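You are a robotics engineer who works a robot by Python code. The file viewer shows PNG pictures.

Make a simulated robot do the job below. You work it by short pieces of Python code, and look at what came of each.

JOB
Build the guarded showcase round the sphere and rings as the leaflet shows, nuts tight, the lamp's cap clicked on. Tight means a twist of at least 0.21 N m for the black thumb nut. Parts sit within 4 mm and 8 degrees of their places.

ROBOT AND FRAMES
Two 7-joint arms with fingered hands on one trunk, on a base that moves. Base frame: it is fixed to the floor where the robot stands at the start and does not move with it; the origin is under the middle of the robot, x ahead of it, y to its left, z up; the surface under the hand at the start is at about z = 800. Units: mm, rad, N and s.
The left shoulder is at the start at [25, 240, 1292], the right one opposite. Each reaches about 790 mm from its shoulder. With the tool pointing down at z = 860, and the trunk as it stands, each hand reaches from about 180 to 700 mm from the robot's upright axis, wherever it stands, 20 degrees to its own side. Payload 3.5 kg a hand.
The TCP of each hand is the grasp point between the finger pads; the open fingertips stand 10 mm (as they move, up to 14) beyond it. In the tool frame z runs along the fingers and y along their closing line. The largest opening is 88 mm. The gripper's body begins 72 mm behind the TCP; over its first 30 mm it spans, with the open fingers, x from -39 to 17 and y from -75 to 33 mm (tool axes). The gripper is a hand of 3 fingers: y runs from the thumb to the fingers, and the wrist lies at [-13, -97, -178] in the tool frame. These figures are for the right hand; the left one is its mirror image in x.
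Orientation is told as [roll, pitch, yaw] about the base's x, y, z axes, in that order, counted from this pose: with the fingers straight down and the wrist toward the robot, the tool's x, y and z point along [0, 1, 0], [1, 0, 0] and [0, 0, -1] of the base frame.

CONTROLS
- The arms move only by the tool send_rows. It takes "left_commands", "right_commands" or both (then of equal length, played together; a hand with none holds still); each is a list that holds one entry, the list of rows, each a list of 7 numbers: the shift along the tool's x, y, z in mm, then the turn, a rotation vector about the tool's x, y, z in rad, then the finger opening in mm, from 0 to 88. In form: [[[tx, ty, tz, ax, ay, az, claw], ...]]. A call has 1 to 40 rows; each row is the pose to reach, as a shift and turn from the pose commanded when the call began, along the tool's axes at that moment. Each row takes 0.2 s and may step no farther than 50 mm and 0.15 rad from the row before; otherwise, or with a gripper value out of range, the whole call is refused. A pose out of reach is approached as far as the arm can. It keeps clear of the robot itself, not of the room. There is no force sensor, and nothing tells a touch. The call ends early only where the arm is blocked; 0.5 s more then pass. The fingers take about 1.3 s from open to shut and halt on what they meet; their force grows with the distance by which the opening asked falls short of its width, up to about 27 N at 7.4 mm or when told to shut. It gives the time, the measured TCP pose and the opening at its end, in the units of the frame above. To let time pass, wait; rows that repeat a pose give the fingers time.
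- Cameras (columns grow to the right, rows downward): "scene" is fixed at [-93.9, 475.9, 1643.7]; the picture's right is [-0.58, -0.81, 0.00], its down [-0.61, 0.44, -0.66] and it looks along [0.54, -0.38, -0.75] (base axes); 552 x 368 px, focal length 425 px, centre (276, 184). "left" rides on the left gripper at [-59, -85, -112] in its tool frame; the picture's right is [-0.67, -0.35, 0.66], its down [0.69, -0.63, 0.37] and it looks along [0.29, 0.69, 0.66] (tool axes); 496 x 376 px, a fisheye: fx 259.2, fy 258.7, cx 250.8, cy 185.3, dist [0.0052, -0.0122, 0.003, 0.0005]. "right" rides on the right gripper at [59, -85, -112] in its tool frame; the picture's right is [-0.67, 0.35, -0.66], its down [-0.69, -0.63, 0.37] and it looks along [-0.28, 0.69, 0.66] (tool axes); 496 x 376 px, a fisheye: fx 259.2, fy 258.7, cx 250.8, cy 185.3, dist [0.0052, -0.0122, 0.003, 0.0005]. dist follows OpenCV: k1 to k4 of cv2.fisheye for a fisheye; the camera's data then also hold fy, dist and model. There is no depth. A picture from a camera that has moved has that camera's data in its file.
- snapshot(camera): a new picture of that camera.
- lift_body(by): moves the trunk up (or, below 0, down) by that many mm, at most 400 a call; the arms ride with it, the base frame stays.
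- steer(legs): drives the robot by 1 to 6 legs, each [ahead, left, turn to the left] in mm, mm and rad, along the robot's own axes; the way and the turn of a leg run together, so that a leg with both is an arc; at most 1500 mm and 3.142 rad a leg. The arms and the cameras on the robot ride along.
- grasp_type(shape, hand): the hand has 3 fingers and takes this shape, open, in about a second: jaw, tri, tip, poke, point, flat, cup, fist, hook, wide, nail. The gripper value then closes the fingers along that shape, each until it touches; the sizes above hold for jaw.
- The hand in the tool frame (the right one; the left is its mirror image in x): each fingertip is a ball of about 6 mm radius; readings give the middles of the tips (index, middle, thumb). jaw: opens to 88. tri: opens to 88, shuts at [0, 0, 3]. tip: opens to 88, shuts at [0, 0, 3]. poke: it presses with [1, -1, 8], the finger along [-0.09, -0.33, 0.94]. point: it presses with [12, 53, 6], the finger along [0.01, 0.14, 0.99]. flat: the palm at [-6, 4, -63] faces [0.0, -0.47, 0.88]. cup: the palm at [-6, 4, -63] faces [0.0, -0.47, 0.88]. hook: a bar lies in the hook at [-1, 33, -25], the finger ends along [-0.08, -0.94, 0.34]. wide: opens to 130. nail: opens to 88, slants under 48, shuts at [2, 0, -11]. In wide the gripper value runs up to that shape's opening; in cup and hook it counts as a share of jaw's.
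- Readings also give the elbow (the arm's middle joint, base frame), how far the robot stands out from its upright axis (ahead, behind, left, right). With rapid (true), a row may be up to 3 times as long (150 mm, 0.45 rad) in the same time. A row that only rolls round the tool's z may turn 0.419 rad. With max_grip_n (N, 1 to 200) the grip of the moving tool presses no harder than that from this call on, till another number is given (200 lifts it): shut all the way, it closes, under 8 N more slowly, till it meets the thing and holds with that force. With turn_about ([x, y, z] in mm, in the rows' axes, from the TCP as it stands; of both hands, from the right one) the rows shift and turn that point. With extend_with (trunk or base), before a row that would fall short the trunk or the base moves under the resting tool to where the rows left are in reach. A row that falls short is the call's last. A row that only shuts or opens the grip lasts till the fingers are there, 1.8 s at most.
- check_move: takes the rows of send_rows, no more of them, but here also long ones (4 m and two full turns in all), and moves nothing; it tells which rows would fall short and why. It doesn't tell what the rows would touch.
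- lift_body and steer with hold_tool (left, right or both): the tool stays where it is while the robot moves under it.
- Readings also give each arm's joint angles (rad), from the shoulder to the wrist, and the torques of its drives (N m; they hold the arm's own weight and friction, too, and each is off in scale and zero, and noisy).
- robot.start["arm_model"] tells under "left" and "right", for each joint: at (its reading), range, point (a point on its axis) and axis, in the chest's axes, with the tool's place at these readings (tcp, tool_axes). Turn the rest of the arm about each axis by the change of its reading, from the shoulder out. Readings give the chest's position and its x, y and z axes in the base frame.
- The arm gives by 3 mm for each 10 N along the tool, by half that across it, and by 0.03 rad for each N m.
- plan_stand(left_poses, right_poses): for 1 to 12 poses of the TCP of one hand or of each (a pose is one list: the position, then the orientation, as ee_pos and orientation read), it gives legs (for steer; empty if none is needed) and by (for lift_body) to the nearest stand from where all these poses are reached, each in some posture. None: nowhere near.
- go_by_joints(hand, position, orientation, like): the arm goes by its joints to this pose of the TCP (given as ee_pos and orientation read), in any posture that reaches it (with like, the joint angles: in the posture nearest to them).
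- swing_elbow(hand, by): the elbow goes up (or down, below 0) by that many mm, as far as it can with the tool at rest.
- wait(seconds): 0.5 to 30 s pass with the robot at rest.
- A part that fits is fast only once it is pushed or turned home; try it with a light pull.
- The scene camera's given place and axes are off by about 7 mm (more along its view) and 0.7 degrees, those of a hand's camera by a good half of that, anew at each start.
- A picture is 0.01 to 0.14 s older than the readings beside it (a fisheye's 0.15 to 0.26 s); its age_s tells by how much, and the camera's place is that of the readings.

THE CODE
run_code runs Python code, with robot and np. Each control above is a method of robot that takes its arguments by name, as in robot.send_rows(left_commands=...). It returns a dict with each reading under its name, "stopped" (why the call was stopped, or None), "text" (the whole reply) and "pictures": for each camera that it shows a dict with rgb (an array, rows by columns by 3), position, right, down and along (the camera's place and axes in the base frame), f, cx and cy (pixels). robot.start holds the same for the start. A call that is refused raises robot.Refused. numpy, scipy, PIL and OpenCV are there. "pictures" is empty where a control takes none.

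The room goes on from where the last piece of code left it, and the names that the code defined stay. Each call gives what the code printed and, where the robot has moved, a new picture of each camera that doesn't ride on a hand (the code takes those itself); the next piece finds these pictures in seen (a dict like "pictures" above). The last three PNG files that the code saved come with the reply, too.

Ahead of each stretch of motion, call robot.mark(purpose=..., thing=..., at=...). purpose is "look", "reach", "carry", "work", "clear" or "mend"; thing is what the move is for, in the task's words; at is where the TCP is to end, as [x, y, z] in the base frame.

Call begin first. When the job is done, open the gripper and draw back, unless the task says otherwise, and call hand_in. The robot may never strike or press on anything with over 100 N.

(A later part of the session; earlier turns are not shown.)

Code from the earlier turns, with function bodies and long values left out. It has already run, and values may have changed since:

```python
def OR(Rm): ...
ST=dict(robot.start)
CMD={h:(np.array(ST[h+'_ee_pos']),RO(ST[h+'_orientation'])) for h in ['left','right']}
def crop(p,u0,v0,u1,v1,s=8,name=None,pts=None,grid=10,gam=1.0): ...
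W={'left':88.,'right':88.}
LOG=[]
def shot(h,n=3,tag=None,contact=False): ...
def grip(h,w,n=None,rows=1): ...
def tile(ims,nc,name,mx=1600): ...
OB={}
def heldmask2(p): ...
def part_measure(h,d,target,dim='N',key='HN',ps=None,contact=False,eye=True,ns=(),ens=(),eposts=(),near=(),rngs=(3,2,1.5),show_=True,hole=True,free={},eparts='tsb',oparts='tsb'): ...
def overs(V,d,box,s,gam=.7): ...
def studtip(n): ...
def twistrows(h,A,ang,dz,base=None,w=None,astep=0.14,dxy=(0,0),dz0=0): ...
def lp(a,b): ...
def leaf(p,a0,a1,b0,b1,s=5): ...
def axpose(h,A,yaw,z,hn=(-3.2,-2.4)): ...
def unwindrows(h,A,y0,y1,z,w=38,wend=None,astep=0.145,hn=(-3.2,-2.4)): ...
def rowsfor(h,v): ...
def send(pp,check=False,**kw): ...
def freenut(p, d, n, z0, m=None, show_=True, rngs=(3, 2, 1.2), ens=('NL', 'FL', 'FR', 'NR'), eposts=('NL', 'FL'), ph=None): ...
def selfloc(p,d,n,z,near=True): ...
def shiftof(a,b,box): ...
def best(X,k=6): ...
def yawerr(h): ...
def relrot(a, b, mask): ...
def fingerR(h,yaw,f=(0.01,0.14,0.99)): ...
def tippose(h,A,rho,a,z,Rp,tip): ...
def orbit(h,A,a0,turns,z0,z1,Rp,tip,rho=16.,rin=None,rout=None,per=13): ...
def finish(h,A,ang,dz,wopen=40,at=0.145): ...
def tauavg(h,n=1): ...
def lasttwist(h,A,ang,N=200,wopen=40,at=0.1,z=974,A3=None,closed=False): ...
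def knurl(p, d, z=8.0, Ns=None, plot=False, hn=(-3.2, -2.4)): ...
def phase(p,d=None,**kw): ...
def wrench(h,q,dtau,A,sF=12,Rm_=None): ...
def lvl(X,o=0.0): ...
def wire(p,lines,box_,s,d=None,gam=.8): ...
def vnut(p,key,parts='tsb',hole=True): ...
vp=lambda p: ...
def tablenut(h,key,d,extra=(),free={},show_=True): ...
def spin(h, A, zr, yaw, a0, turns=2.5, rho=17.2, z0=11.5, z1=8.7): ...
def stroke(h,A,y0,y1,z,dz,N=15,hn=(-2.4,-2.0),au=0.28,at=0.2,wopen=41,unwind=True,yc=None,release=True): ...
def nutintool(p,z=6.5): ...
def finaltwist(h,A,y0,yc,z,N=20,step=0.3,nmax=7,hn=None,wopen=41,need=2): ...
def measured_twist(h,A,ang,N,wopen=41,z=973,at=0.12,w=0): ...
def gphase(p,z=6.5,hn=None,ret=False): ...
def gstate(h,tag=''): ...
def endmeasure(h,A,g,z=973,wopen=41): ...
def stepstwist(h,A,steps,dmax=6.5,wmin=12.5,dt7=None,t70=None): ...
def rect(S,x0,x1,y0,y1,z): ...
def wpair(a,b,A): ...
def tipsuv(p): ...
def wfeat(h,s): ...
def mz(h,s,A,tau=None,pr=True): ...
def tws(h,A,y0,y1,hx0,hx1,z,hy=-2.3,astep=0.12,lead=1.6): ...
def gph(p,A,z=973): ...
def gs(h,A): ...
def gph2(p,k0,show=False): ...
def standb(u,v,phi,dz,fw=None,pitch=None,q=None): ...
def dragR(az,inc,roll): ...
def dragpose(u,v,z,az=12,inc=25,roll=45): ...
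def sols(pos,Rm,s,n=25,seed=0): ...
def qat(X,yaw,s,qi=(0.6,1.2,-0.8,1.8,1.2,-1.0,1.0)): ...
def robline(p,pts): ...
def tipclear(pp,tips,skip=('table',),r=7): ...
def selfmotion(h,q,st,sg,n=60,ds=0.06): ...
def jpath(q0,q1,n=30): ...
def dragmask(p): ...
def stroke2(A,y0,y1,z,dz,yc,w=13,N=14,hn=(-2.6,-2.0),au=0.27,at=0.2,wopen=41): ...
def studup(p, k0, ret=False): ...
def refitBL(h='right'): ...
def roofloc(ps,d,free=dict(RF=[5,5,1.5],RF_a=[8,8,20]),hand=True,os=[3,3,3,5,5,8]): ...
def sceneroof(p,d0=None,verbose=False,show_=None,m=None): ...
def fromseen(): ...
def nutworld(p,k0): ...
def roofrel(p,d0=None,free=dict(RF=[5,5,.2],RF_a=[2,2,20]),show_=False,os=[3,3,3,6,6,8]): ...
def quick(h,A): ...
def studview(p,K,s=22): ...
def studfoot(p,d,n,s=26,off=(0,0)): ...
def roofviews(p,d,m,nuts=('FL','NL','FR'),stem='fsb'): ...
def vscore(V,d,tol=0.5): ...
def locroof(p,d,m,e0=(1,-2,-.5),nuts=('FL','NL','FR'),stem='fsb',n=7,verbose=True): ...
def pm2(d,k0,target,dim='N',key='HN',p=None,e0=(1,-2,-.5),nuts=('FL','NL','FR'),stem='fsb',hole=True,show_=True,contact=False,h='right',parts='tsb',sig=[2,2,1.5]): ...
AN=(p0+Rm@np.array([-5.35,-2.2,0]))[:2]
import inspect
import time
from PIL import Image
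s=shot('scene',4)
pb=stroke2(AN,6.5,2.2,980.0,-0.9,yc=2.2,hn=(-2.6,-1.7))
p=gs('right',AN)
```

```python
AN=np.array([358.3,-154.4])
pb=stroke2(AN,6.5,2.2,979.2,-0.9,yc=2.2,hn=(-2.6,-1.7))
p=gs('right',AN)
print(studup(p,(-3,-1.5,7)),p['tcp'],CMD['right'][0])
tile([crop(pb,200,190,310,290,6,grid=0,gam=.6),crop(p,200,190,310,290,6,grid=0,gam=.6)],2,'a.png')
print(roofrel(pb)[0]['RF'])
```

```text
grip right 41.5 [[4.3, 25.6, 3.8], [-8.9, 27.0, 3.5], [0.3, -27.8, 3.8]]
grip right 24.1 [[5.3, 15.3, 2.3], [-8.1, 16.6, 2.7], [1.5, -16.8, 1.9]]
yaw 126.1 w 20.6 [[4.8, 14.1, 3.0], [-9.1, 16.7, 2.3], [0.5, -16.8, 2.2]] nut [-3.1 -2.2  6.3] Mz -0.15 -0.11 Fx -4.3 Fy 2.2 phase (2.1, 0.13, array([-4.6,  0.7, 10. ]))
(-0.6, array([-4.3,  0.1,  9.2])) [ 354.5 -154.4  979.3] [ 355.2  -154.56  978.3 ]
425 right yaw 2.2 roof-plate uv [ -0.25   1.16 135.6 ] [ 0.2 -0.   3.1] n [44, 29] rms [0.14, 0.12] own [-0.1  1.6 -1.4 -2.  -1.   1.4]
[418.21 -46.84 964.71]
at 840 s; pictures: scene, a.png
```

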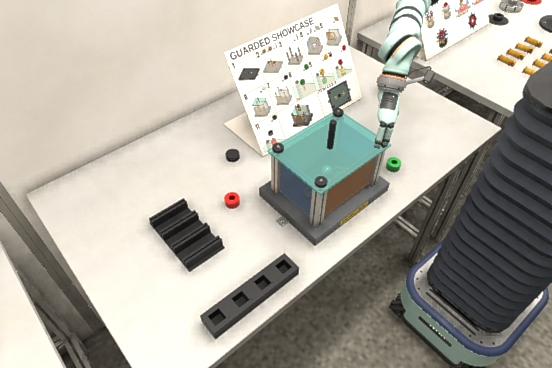

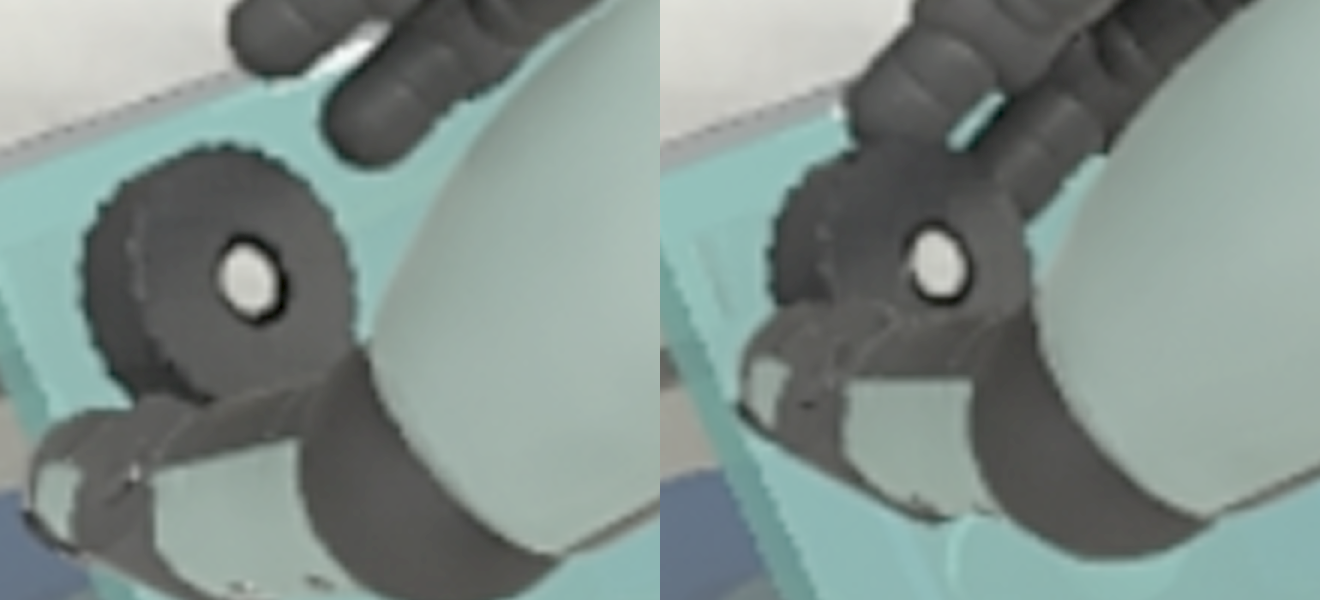

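```python
print(type(LOG),len(LOG))
for i in range(380,len(LOG)):
    q=LOG[i]
    if q['h']!='right':continue
    t=q['tcp']
    if t[2]>985:continue
    A=AN if t[0]<400 else None
    if A is None:
        A=np.array(OB['nutFR'][0][:2]) if False else None
    try:
        A=AN if t[0]<400 else (t+q['Rt']@np.array([-3,-1.5,0]))[:2]
        m=mz('right',q['st'],A)
        print(i,np.round(t,1),round(OR(q['Rt'])[2],2),q['st']['right_width'],'Mz',round(m[0],2),m[1],m[3])
    except Exception as e:print(i,e)
```

```text
<class 'list'> 427
382 [ 495.7 -138.   980.1] 0.17 20.0 Mz 0.0 [ 0.01  0.02 -0.  ] [-0.02 -0.02  0.01]
383 [ 491.5 -141.5  978.5] 2.06 21.1 Mz 0.03 [0.12 0.16 0.01] [ 0.09  0.18 -0.13]
384 [ 491.4 -139.4  977.6] 2.06 40.0 Mz 0.0 [-0.01  0.02 -0.  ] [ 0.03 -0.   -0.  ]
385 [ 491.2 -141.   980. ] 2.0 19.5 Mz -0.02 [-0.21 -0.58 -0.02] [-0.55 -0.33  0.22]
386 [ 490.9 -141.   979.2] 2.01 39.9 Mz 0.02 [-0.01 -0.02 -0.01] [-0.01 -0.   -0.01]
387 [ 492.8 -140.4  978.1] 2.0 20.9 Mz 0.01 [ 0.05 -0.15  0.01] [-0.21  0.04 -0.02]
388 [ 492.5 -140.2  978.5] 2.0 39.9 Mz 0.05 [ 0.01  0.02 -0.03] [ 0.02  0.03 -0.07]
389 [ 491.6 -141.5  976.5] 2.0 22.3 Mz -0.03 [-0.2  -0.48 -0.02] [-0.45 -0.32  0.22]
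390 [ 492.2 -140.1  977.5] 2.0 40.9 Mz -0.0 [ 0.01 -0.    0.01] [-0.01  0.01 -0.  ]
391 [ 497.1 -143.8  978.7] -1.98 41.0 Mz -0.07 [-0.   -0.02  0.06] [ 0.07 -0.    0.07]
392 [ 494.5 -141.6  975.5] -2.59 14.4 Mz -0.01 [ 0.58 -0.03 -0.09] [-0.24 -0.58  0.32]
393 [ 493.6 -140.4  976.5] -3.13 17.3 Mz -0.08 [0.41 0.05 0.05] [-0.38 -0.15  0.17]
394 [ 492.9 -143.5  977.6] 2.6 15.1 Mz -0.0 [0.33 0.13 0.05] [-0.35  0.16 -0.06]
395 [ 494.1 -141.3  976. ] 2.0 17.1 Mz -0.05 [ 0.32 -0.47  0.12] [-0.74  0.32 -0.09]
396 [ 492.4 -139.6  977.1] 2.0 40.6 Mz -0.0 [ 0.01 -0.04  0.01] [-0.05  0.01 -0.  ]
397 [ 497.1 -142.9  976. ] -2.68 21.0 Mz -0.04 [0.63 0.64 0.08] [-0.75  0.08  0.04]
398 [ 496.1 -141.4  977.2] -3.13 21.3 Mz -0.14 [ 0.96 -0.07  0.04] [-0.88 -0.57  0.47]
399 [ 497.  -141.7  976.6] 2.72 21.8 Mz -0.05 [ 0.14 -0.76 -0.07] [-0.44 -0.73  0.46]
400 [ 494.4 -143.7  977.7] 2.11 21.5 Mz -0.18 [-0.06 -0.44  0.11] [-0.4  -0.29  0.35]
401 [ 495.6 -142.5  977.9] 2.1 40.7 Mz 0.03 [ 0.02 -0.02 -0.01] [-0.04  0.02 -0.04]
402 [ 497.3 -142.4  977.3] -2.58 19.1 Mz 0.01 [0.43 0.63 0.05] [-0.67  0.18 -0.08]
403 [ 497.2 -141.6  976.8] -3.03 18.6 Mz -0.23 [ 0.85 -0.51  0.01] [-0.55 -1.04  0.79]
404 [ 495.8 -142.9  977.8] 2.86 18.6 Mz -0.24 [ 0.01 -1.63 -0.1 ] [-0.29 -1.61  1.09]
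405 [ 490.5 -140.4  980.8] 2.68 9.1 Mz 0.11 [-1.97 -2.34 -0.54] [ 1.38 -2.24  1.  ]
408 [ 499.5 -139.4  977.9] -0.58 41.1 Mz -0.02 [-0.01 -0.01  0.02] [0.01 0.02 0.  ]
409 [ 503.4 -136.7  977.4] -0.58 17.9 Mz 0.0 [ 0.32  0.73 -0.05] [-0.71 -0.47  0.29]
410 [ 503.  -138.9  977.7] -0.83 17.2 Mz -0.08 [ 2.04  1.44 -0.26] [-0.37 -1.86  1.07]
411 [ 503.9 -139.6  977.9] -1.0 16.7 Mz -0.29 [ 2.46  1.89 -0.12] [-0.7  -2.1   1.42]
412 [ 505.9 -140.5  975.7] -1.1 16.9 Mz -0.21 [ 2.77  1.42 -0.27] [ 0.05 -2.37  1.44]
415 [ 734.3 -472.1  816.3] 1.8 42.2 Mz -0.02 [-0.01  0.03 -0.01] [-0.04  0.01 -0.03]
416 [ 735.  -472.4  809.6] 1.8 23.2 Mz -0.24 [-0.1  -0.17  0.02] [0.22 0.02 0.01]
420 [ 353.1 -155.2  977.9] 2.2 20.4 Mz -0.02 [-0.4  -0.62 -0.04] [-0.57 -0.41  0.25]
421 [ 353.1 -155.2  977.9] 2.2 20.4 Mz -0.0 [-0.35 -0.67 -0.04] [-0.65 -0.36  0.22]
423 [ 352.  -153.8  976.7] 2.2 41.2 Mz 0.04 [ 0.03 -0.04 -0.02] [-0.05  0.02 -0.05]
424 [ 354.4 -155.2  979.2] 2.2 18.7 Mz -0.05 [-0.76 -0.57 -0.09] [-0.36 -0.76  0.46]
425 [ 354.8 -153.3  979.5] 2.2 41.5 Mz 0.08 [-0.05 -0.   -0.07] [ 0.05 -0.05 -0.05]
426 [ 354.5 -154.4  979.3] 2.2 20.6 Mz -0.06 [-0.76 -0.54 -0.07] [-0.34 -0.77  0.49]
at 840 s; pictures: none, as the robot has not moved
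```

```python
ims=[crop(LOG[i],222,212,282,262,7,grid=0,gam=.6) for i in (383,385,387,389,421,424,426)]
tile(ims,4,'a.png')
```

```text
at 840 s; pictures: a.png
```

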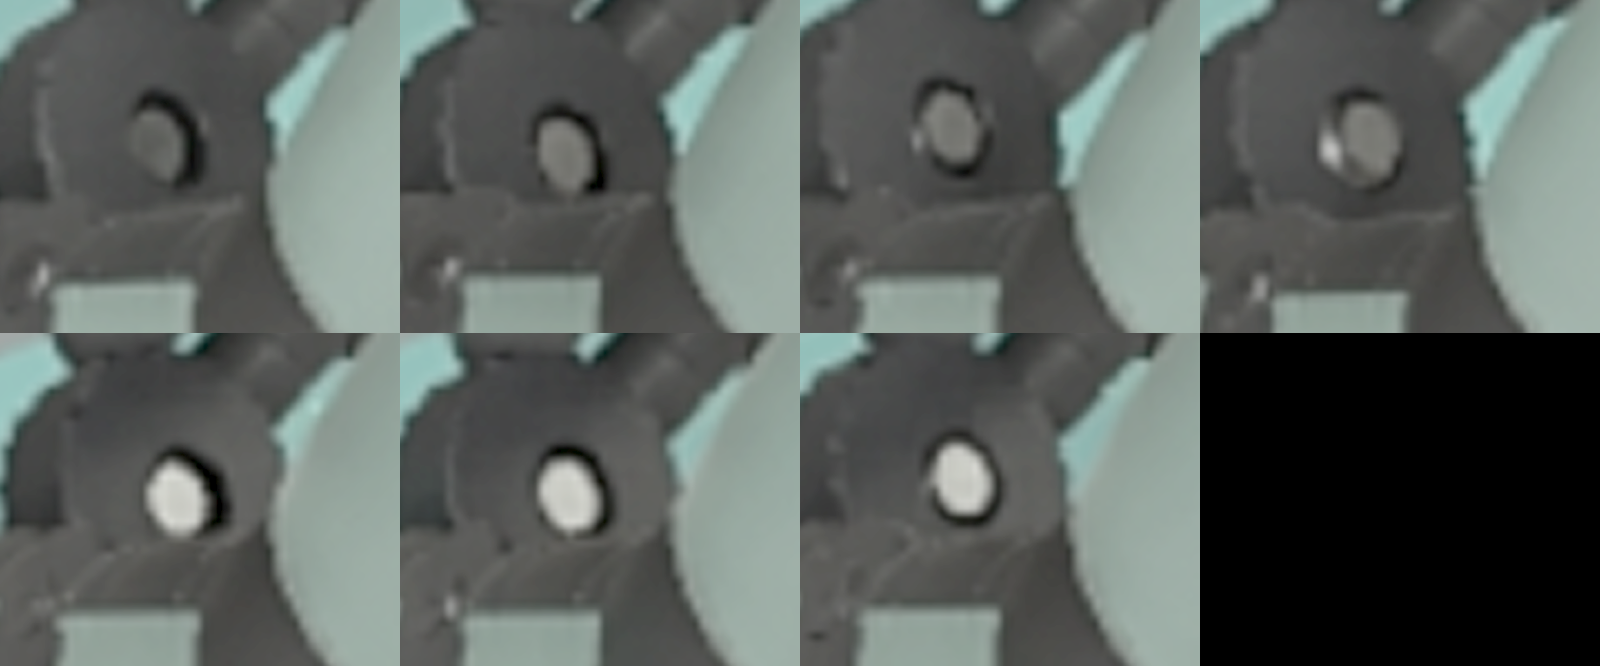

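```python
pb=stroke2(AN,6.5,2.2,977.9,-0.9,yc=2.2,hn=(-2.6,-1.5))
p=gs('right',AN)
print(studup(p,(-3,-1.5,7)),p['tcp'],CMD['right'][0])
tile([crop(pb,200,190,310,290,6,grid=0,gam=.6),crop(p,200,190,310,290,6,grid=0,gam=.6)],2,'a.png')
print(roofrel(pb)[0]['RF'], mz('right',pb['st'],AN))
```

```text
grip right 40.0 [[5.0, 27.5, 2.6], [-9.4, 26.4, 2.9], [-0.5, -26.9, 2.5]]
grip right 23.4 [[5.5, 17.3, 2.4], [-9.2, 16.5, 1.9], [0.1, -17.5, 2.0]]
yaw 126.1 w 22.6 [[3.9, 17.5, 3.6], [-8.8, 14.8, 1.7], [0.1, -17.5, 2.0]] nut [-1.7  0.7  4.2] Mz 0.0 -0.03 Fx 1.4 Fy 2.3 phase (-3.0, 0.11, array([ 0.1, -0.5,  7.1]))
(1.7, array([ 0.1, -0.7,  6.9])) [ 357.3 -156.   977.2] [ 355.32 -154.72  977.  ]
427 right yaw 2.2 roof-plate uv [ -0.36   0.8  135.6 ] [0.2 0.2 1.8] n [42, 29] rms [0.12, 0.15] own [-0.5  1.6 -0.9 -0.5 -1.6  0.2]
[418.13 -47.21 964.71] (-0.011407788711707629, array([ 0.03, -0.01,  0.02]), array([ 0.25, -0.06, -1.24]), array([-0.03,  0.03, -0.  ]))
at 852 s; pictures: scene, a.png
```

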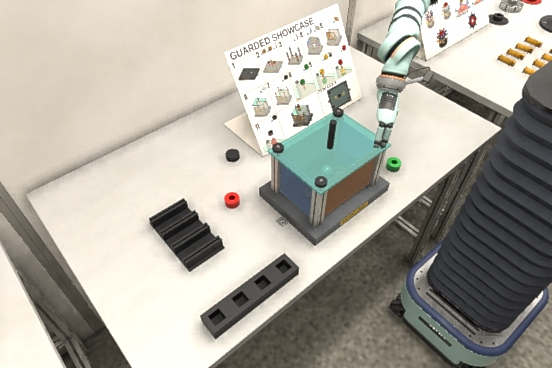

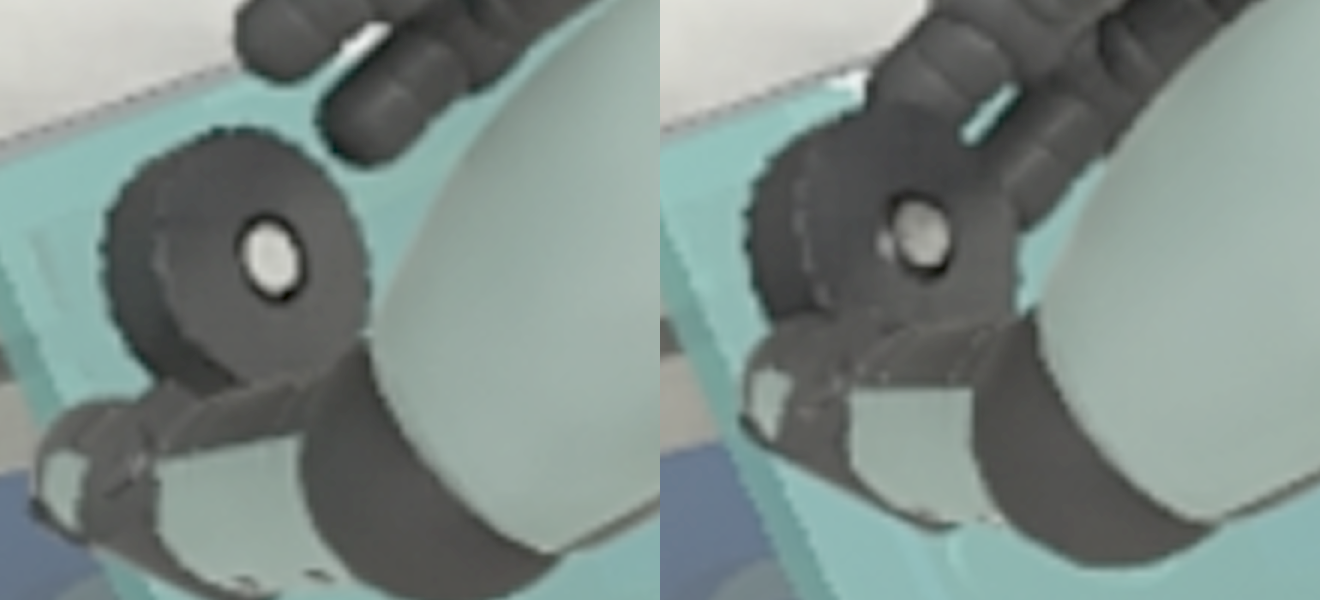

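```python
AN=np.array([358.3,-154.8])
pb=stroke2(AN,6.6,3.5,977.5,-0.5,yc=2.2,hn=(-2.8,-1.0),w=12,N=17)
p=gs('right',AN)
print(studup(p,(-3,-1.5,7)),p['tcp'],CMD['right'][0])
tile([crop(pb,200,190,310,290,6,grid=0,gam=.6),crop(p,200,190,310,290,6,grid=0,gam=.6)],2,'a.png')
print(roofrel(pb)[0]['RF'], mz('right',pb['st'],AN)[0],studup(pb,(-2,0,7)),pb['tcp'])
```

```text
grip right 40.7 [[4.9, 25.2, 3.1], [-8.9, 25.9, 3.0], [0.4, -27.5, 1.9]]
grip right 22.5 [[4.8, 16.6, 1.8], [-8.9, 17.3, 2.8], [-0.1, -16.0, 2.0]]
yaw -159.5 w 18.4 [[6.0, 12.9, 2.3], [-8.8, 15.7, 2.5], [-3.3, -17.9, 2.1]] nut [-3.4 -0.8  4.2] Mz -0.16 -0.16 Fx -3.6 Fy 1.8 phase (-0.3, 0.08, array([-3.6, -0.3,  8.2]))
(2.1, array([-3.5, -0.5,  7.9])) [ 358.7 -158.3  977.2] [ 358.35 -157.77  977.  ]
429 right yaw 2.2 roof-plate uv [ -0.27   0.92 135.6 ] [0.4 0.  3.2] n [39, 29] rms [0.11, 0.14] own [-0.2  1.4 -0.7 -2.3 -0.6  0.4]
[418.22 -47.08 964.71] 0.0015779871340965111 (0.7, array([-1.3, -1.6,  8.3])) [ 355.5 -154.6  978.3]
at 863 s; pictures: scene, a.png
```

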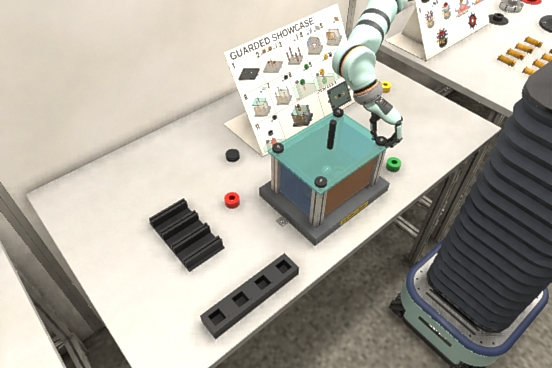

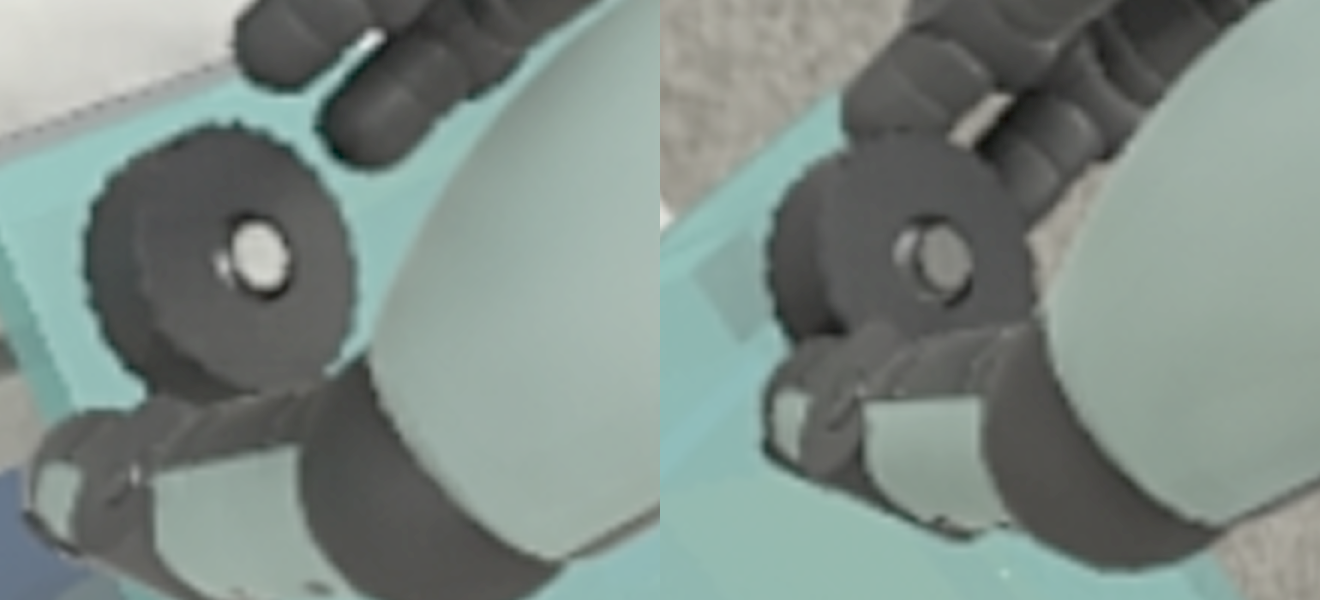

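```python
s=shot('scene',6)
print(sceneroof(s)[:2])
try: roofrel(p)
except Exception as e:print(e)
Image.fromarray(p['rgb']).resize((992,752),Image.LANCZOS).save('a.png')
print(phase(p,hn=(-3.5,-0.5),z=7.9) if False else '')
```

```text
(array([ 1.04, -1.8 ]), -2.0)
430 right yaw -2.78 roof-plate uv [ -0.83   2.24 135.6 ] [ 0.3  0.1 -3.2] n [30, 22] rms [0.24, 0.23] own [-0.3  1.3 -0.3 -0.8 -0.  -1.8]

at 863 s; pictures: a.png
```

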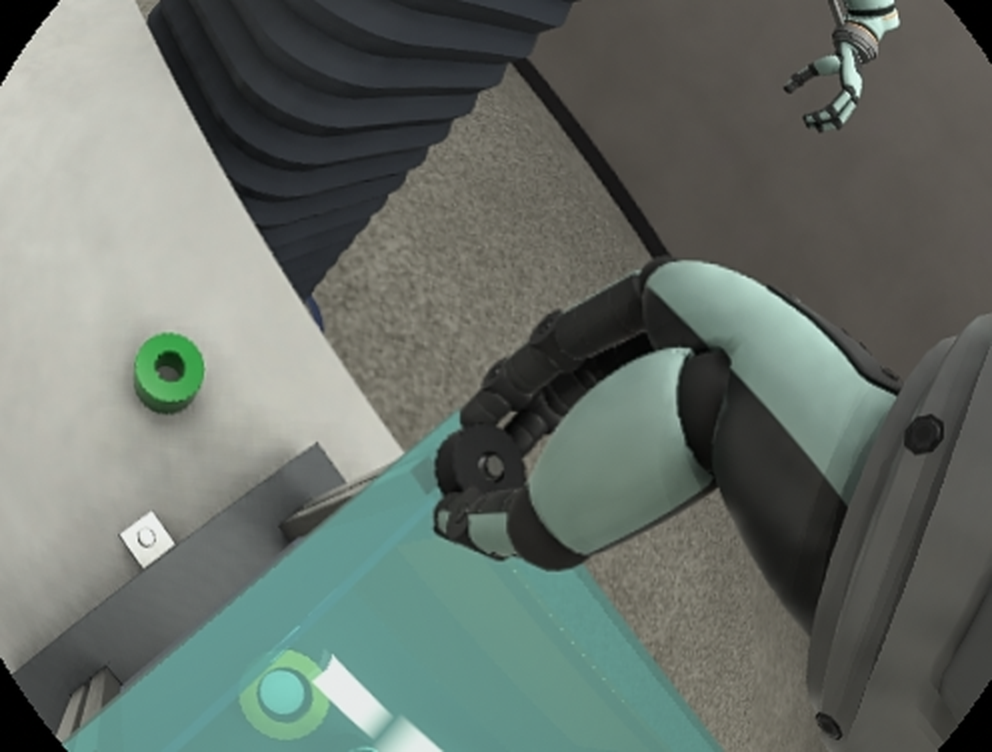

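```python
h='right'
grip(h,41,200)
rows=unwindrows(h,AN,3.5,6.2,977.3,w=41,astep=0.27,hn=(-3.2,-0.3));t=send({h:rows},True,rapid=True).split('\n')[0];assert 'every' in t,t
send({h:rows},rapid=True);time.sleep(.4)
pb=shot(h,5)
print(pb['tcp'],CMD[h][0],studup(pb,(-3,-1,7)),phase(pb,hn=(-3,-1),z=7.),mz(h,ST,AN)[0])
roofrel(pb)
tile([crop(pb,200,190,310,290,6,grid=0,gam=.6),Image.fromarray(pb['rgb'])],2,'a.png')
```

```text
grip right 40.3 [[4.8, 25.4, 2.5], [-9.9, 26.7, 2.6], [-0.6, -27.9, 3.4]]
[ 358.6 -152.7  978.7] [ 358.86 -151.64  977.3 ] (1.7, array([-2.9,  0.1,  8.5])) (3.4, 0.16) -0.03089337467294113
432 right yaw -0.08 roof-plate uv [  0.96  -3.69 135.6 ] [-0.4  0.2  1.9] n [39, 18] rms [0.35, 0.19] own [  2.    1.8  -0.8   8.9  -3.1 -49.5]
at 867 s; pictures: scene, a.png
```

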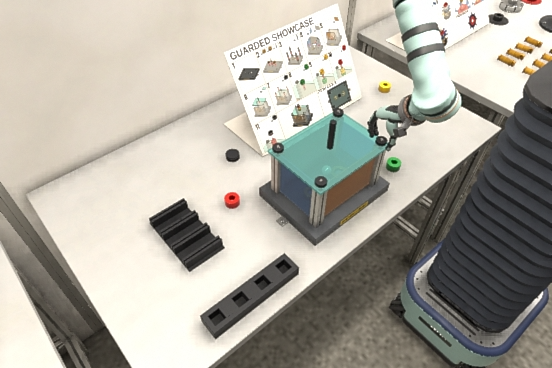

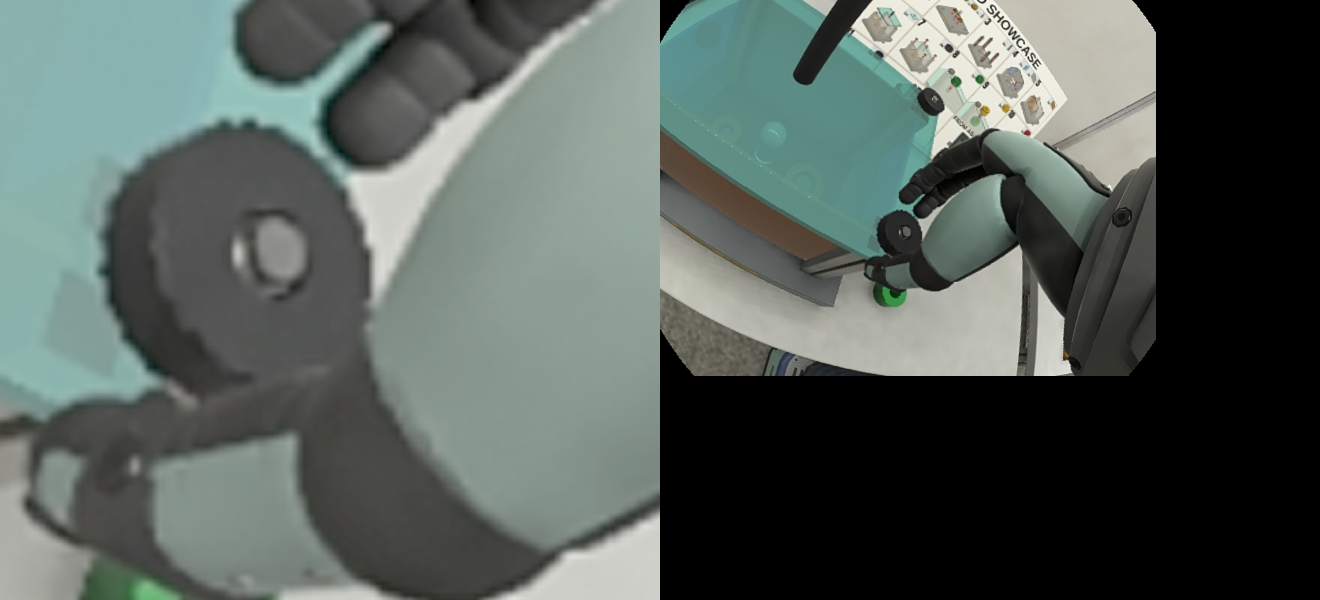

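```python
ZT=976.6
send({h:[axpose(h,AN,6.2,ZT,(-3.3,-0.6))+(30.,)]})
grip(h,11,19,rows=2)
p0=gs(h,AN)
send({h:tws(h,AN,6.2,5.85,-3.3,-0.5,ZT,hy=-0.6)})
p1=gs(h,AN)
tile([crop(q,200,190,310,290,6,grid=0,gam=.6) for q in (p0,p1)],2,'a.png')
```

```text
grip right 18.9 [[4.6, 12.7, 3.5], [-8.6, 14.4, 3.4], [1.4, -15.9, 1.7]]
yaw -4.8 w 18.0 [[4.9, 12.9, 3.0], [-8.6, 14.4, 3.4], [1.4, -15.6, 2.7]] nut [-3.1 -0.2  3. ] Mz -0.06 -0.04 Fx -1.7 Fy 0.9 phase (1.6, 0.13, array([-3.3, -0.1,  7.4]))
yaw -24.8 w 14.3 [[6.0, 10.3, 2.7], [-8.6, 14.4, 3.4], [-1.4, -13.0, 1.8]] nut [-4.1 -0.7  4. ] Mz -0.18 -0.19 Fx -9.8 Fy 2.9 phase (-0.4, 0.15, array([-4.2,  1. ,  7.4]))
at 871 s; pictures: scene, a.png
```

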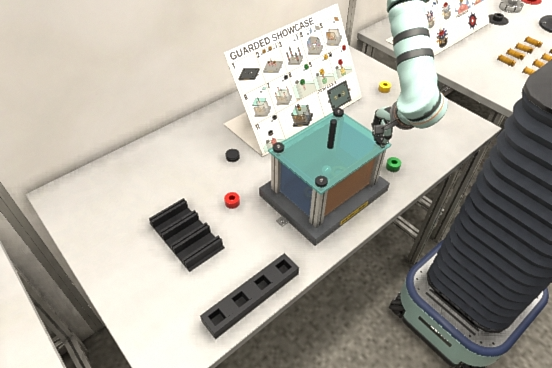

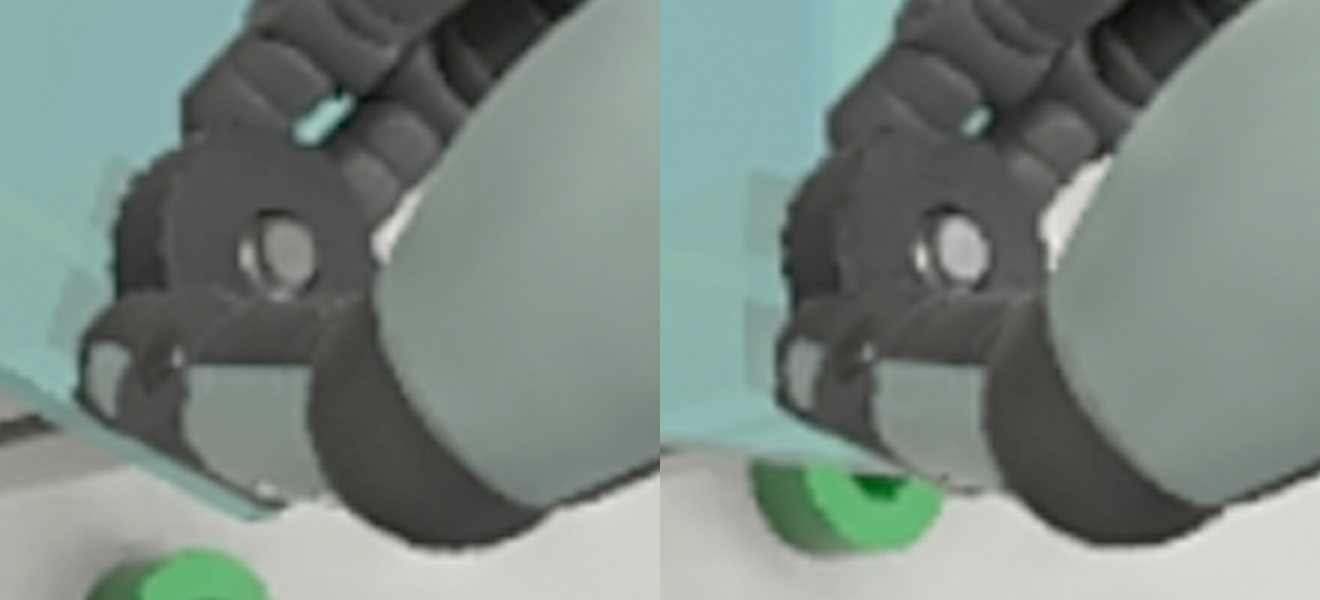

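```python
print(sceneroof(shot('scene',5))[:2])
send({h:tws(h,AN,5.85,5.67,-0.5,0.3,ZT,hy=-0.4)})
p2=gs(h,AN)
tile([crop(q,200,190,310,290,6,grid=0,gam=.6) for q in (p1,p2)],2,'a.png')
```

```text
(array([ 1.69, -3.76]), 4.9)
yaw -35.1 w 14.9 [[5.8, 9.5, 2.7], [-9.8, 13.9, 3.3], [0.2, -13.0, 1.4]] nut [-3.9  0.9  3.1] Mz -0.08 -0.07 Fx -8.6 Fy 2.4 phase (-4.6, 0.1, array([-2.9,  1.7,  8. ]))
at 873 s; pictures: scene, a.png
```

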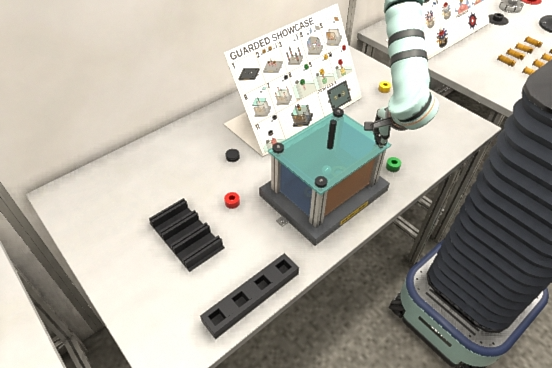

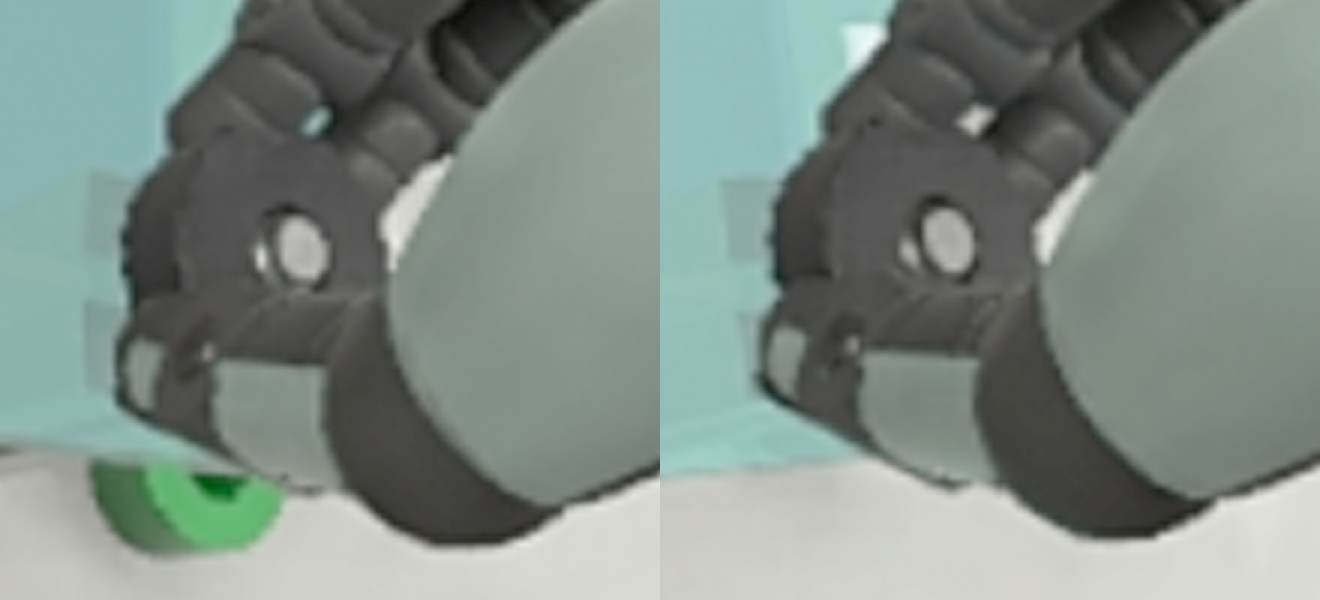

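```python
print(np.round(ST['right_joint angles'],2) if 'right_joint angles' in ST else [k for k in ST])
send({h:tws(h,AN,5.67,5.3,0.3,-0.8,ZT,hy=0.0)})
p3=gs(h,AN);print(mz(h,ST,AN))
tile([crop(q,200,190,310,290,6,grid=0,gam=.6) for q in (p2,p3)],2,'a.png')
```

```text
[ 1.25  0.86 -1.74  1.52 -2.27  1.98 -0.6 ]
yaw -56.3 w 11.2 [[4.7, 5.0, 1.0], [-9.7, 12.4, 3.3], [7.6, -5.1, -0.2]] nut [-5.3 -0.3  2.7] Mz -0.13 -0.02 Fx -10.0 Fy 1.9 phase (-1.5, 0.03, array([-6.2, -2.2,  6.4]))
(0.1018770881786799, array([ 1.61,  0.17, -0.4 ]), array([-0.26,  0.15, -1.2 ]), array([ 0.34, -1.61,  0.7 ]))
at 875 s; pictures: scene, a.png
```

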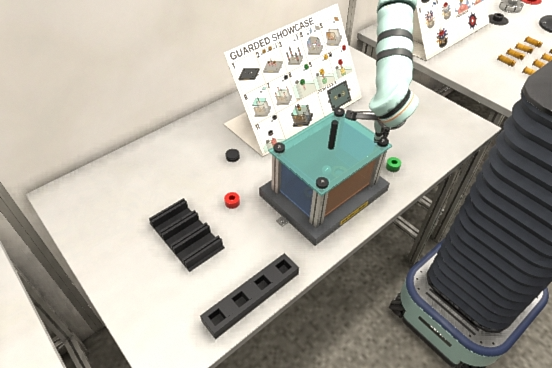

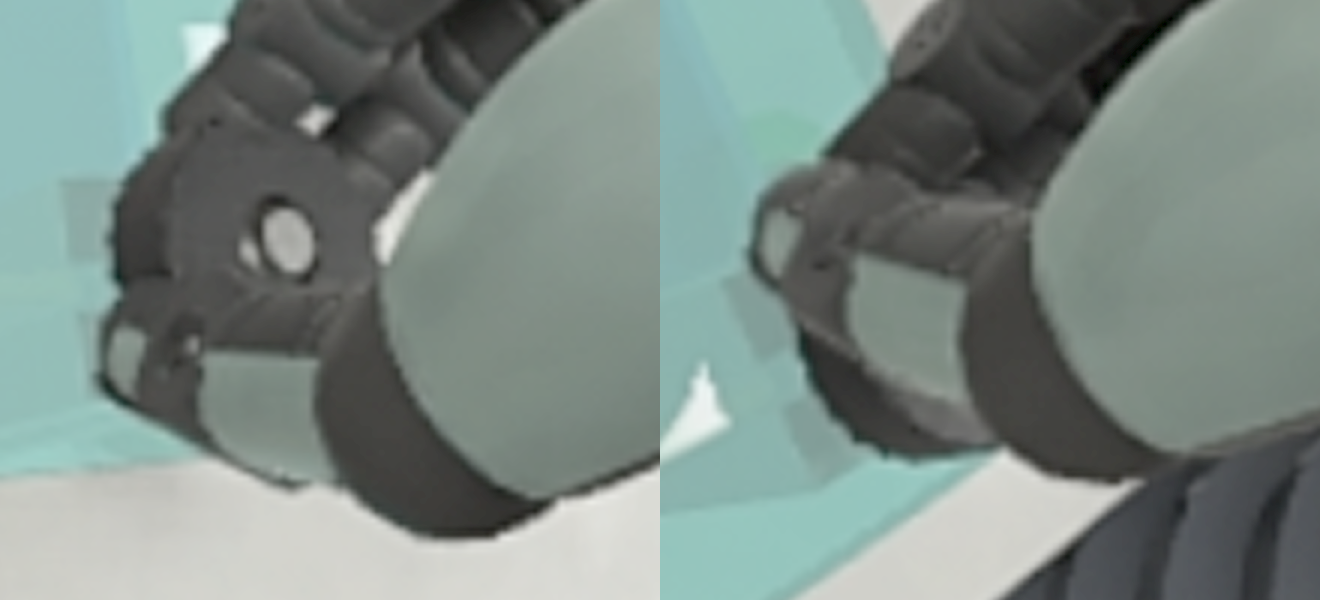

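```python
robot.mark(purpose='mend',thing='near-right thumb nut',at=[float(AN[0]),float(AN[1]),992.0])
y=5.3
rows=[axpose(h,AN,y,ZT,(-3,-3))+(11.,),axpose(h,AN,y,ZT+1,(-6,-7))+(11.,),axpose(h,AN,y,ZT+5,(-6,-8))+(11.,),axpose(h,AN,y,986,(-6,-8))+(11.,),axpose(h,AN,y,992,(-5,-6))+(11.,)]
send({h:rows},max_grip_n=8)
quick(h,AN)
send({h:[axpose(h,AN,y,992,(-4,-3))+(25.,),axpose(h,AN,y,992,(-3.3,-1))+(41.,),axpose(h,AN,y,992,(-3.3,-1))+(41.,)]},max_grip_n=200)
time.sleep(.4);pb=shot(h,5);print(ST['right_fingertips'],ST['right_width'],pb['tcp'])
print(sceneroof(shot('scene',5))[:2]);roofrel(pb)
Image.fromarray(pb['rgb']).resize((992,752),Image.LANCZOS).save('a.png')
```

```text
yaw -56.3 w 12.4 [[4.9, 11.4, 2.5], [-9.5, 10.2, 2.2], [-0.1, -11.8, 1.1]] nut [-4.1 -4.  19. ] Mz 0.09 Fx -0.3 Fy -0.3
[[5.2, 25.6, 2.8], [-8.9, 25.4, 2.3], [-0.6, -27.1, 1.0]] 39.6 [ 361.4 -152.2  990.9]
(array([-0.73, -3.37]), 1.9)
438 right yaw -0.98 roof-plate uv [ -0.49  -0.47 135.6 ] [ 0.2 -2.5  3.2] n [67, 15] rms [0.25, 0.06] own [ 4.2  0.3 -1.7 -1.3 18.4  0.3]
at 879 s; pictures: scene, a.png
```

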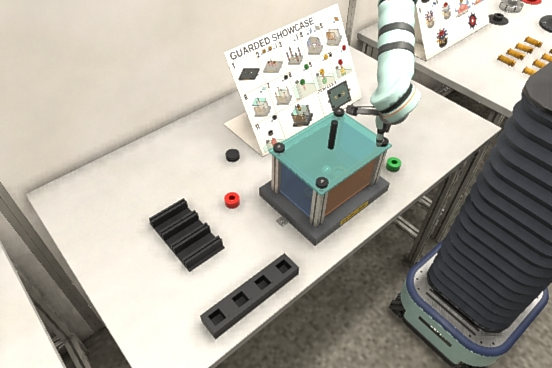

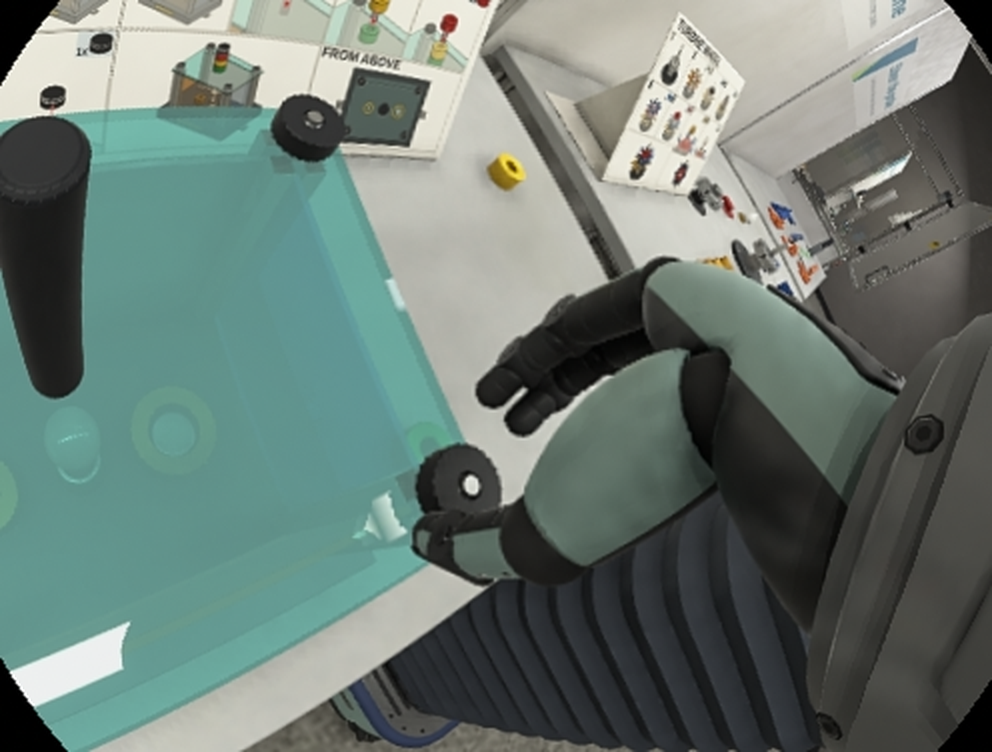

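```python
robot.mark(purpose='work',thing='near-right thumb nut',at=[float(AN[0]),float(AN[1]),977.0])
print(nutworld(pb,(-3,-2,21)),phase(pb,hn=(-3,-2),z=21.))
AN=np.array([357.3,-155.6])
ys=np.linspace(5.3,3.9,8)[1:];zs=[992,991,989,985,981,978,977.0]
rows=[axpose(h,AN,a,z,(-3.2,-0.6))+(41.,) for a,z in zip(ys,zs)]
t=send({h:rows},True,rapid=True).split('\n')[0];assert 'every' in t,t
send({h:rows},rapid=True);time.sleep(.4)
pb=shot(h,5)
print(pb['tcp'],CMD[h][0],studup(pb,(-3,-1,7)),phase(pb,hn=(-3,-1),z=7.),mz(h,ST,AN)[0])
tile([crop(pb,200,190,310,290,6,grid=0,gam=.6),Image.fromarray(pb['rgb'])],2,'a.png')
```

```text
(array([ 355.3, -155. ,  968.6]), array([-6.6, -1.1, 22.3])) (6.6, 0.12)
[ 358.2 -158.4  977.5] [ 359.07 -158.34  977.  ] (2.1, array([-4.5,  0.8,  7.7])) (7.2, 0.12) 0.0136305294830906
at 881 s; pictures: scene, a.png
```

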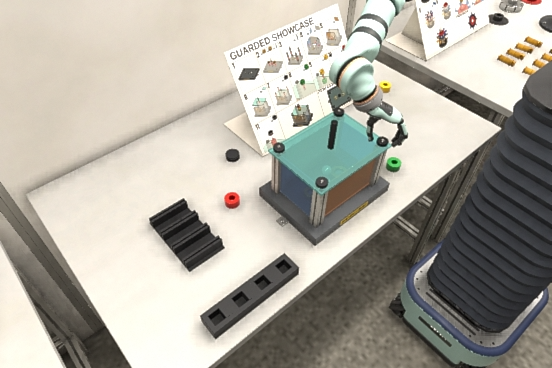

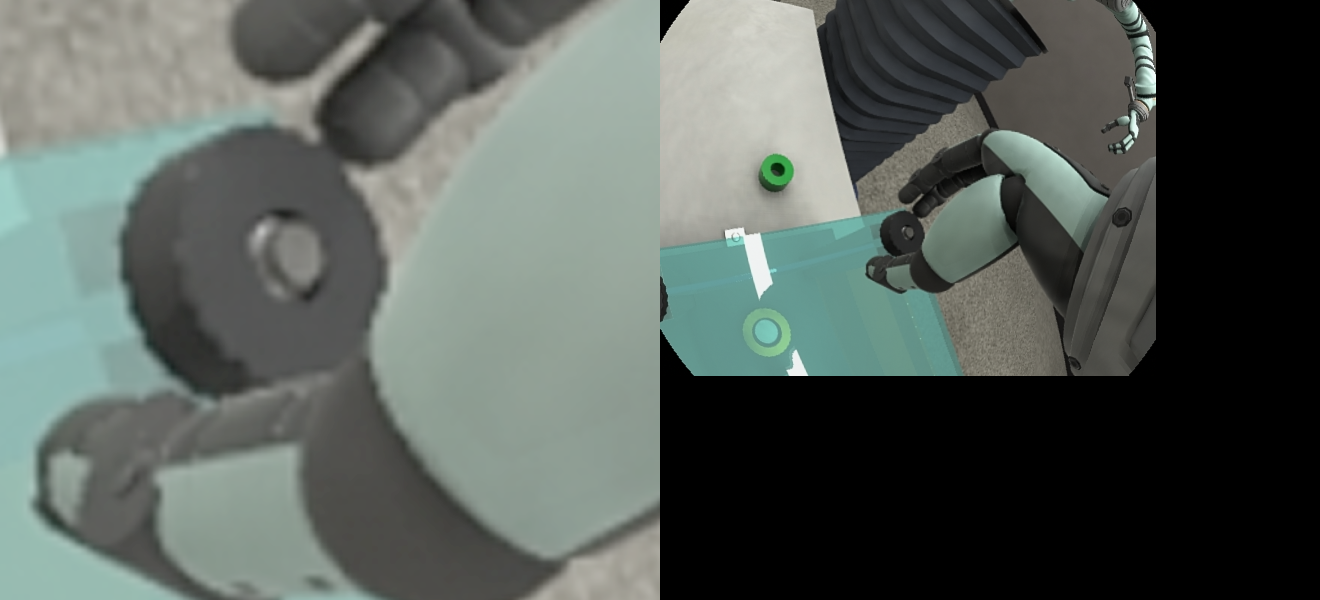

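```python
AN=np.array([355.8,-155.5]);ZT=977.0
send({h:[axpose(h,AN,3.9,ZT,(-3.2,-0.6))+(30.,)]})
grip(h,11.5,18,rows=2)
yy=3.9;hx=-3.2;TL=[]
def tstep(dy,hx1,hy=-0.6):
    global yy,hx
    send({h:tws(h,AN,yy,yy-dy,hx,hx1,ZT,hy=hy)});yy-=dy;hx=hx1
    m=quick(h,AN);TL.append((yy,hx,m,ST['right_fingertips']));return m,ST['right_fingertips'][2]
m,th=tstep(0.3,-2.9)
for k in range(3):
    if m<-0.27 or th[1]>-13 or th[0]<-6 or th[0]>2.5:break
    m,th=tstep(0.22,hx+np.clip(0.5*(-3.0-th[0]),-0.3,1.3))
p=gs(h,AN);print(yy,hx)
crop(p,200,190,310,290,6,'a.png',grid=0,gam=.6)
```

```text
grip right 21.7 [[4.9, 13.7, 2.7], [-9.7, 14.0, 2.5], [0.6, -19.4, 1.8]]
yaw -153.7 w 18.1 [[6.1, 10.7, 2.4], [-9.2, 13.9, 2.3], [-3.0, -19.3, 2.5]] nut [-4.7 -0.1  4.1] Mz -0.11 Fx -3.4 Fy 2.7
yaw -166.3 w 17.5 [[6.0, 11.2, 2.1], [-7.6, 14.8, 2.7], [-5.1, -19.6, 2.1]] nut [-4.3 -0.9  3.6] Mz -0.23 Fx -4.4 Fy 1.0
yaw -178.9 w 11.3 [[5.4, 4.2, 0.2], [-8.7, 9.0, 2.7], [9.6, 1.2, -2.9]] nut [-5.7 -5.6  4.8] Mz -0.16 Fx -10.7 Fy -4.3
yaw -178.9 w 7.6 [[5.7, 4.4, 1.5], [-8.6, 8.8, 4.2], [8.5, 0.2, -3.2]] nut [-6.4 -7.1  3.7] Mz -0.16 -0.12 Fx -10.6 Fy -5.8 phase (3.5, 0.12, array([ -6.7, -10.2,   5. ]))
3.1599999999999997 -1.85
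at 887 s; pictures: scene, a.png
```

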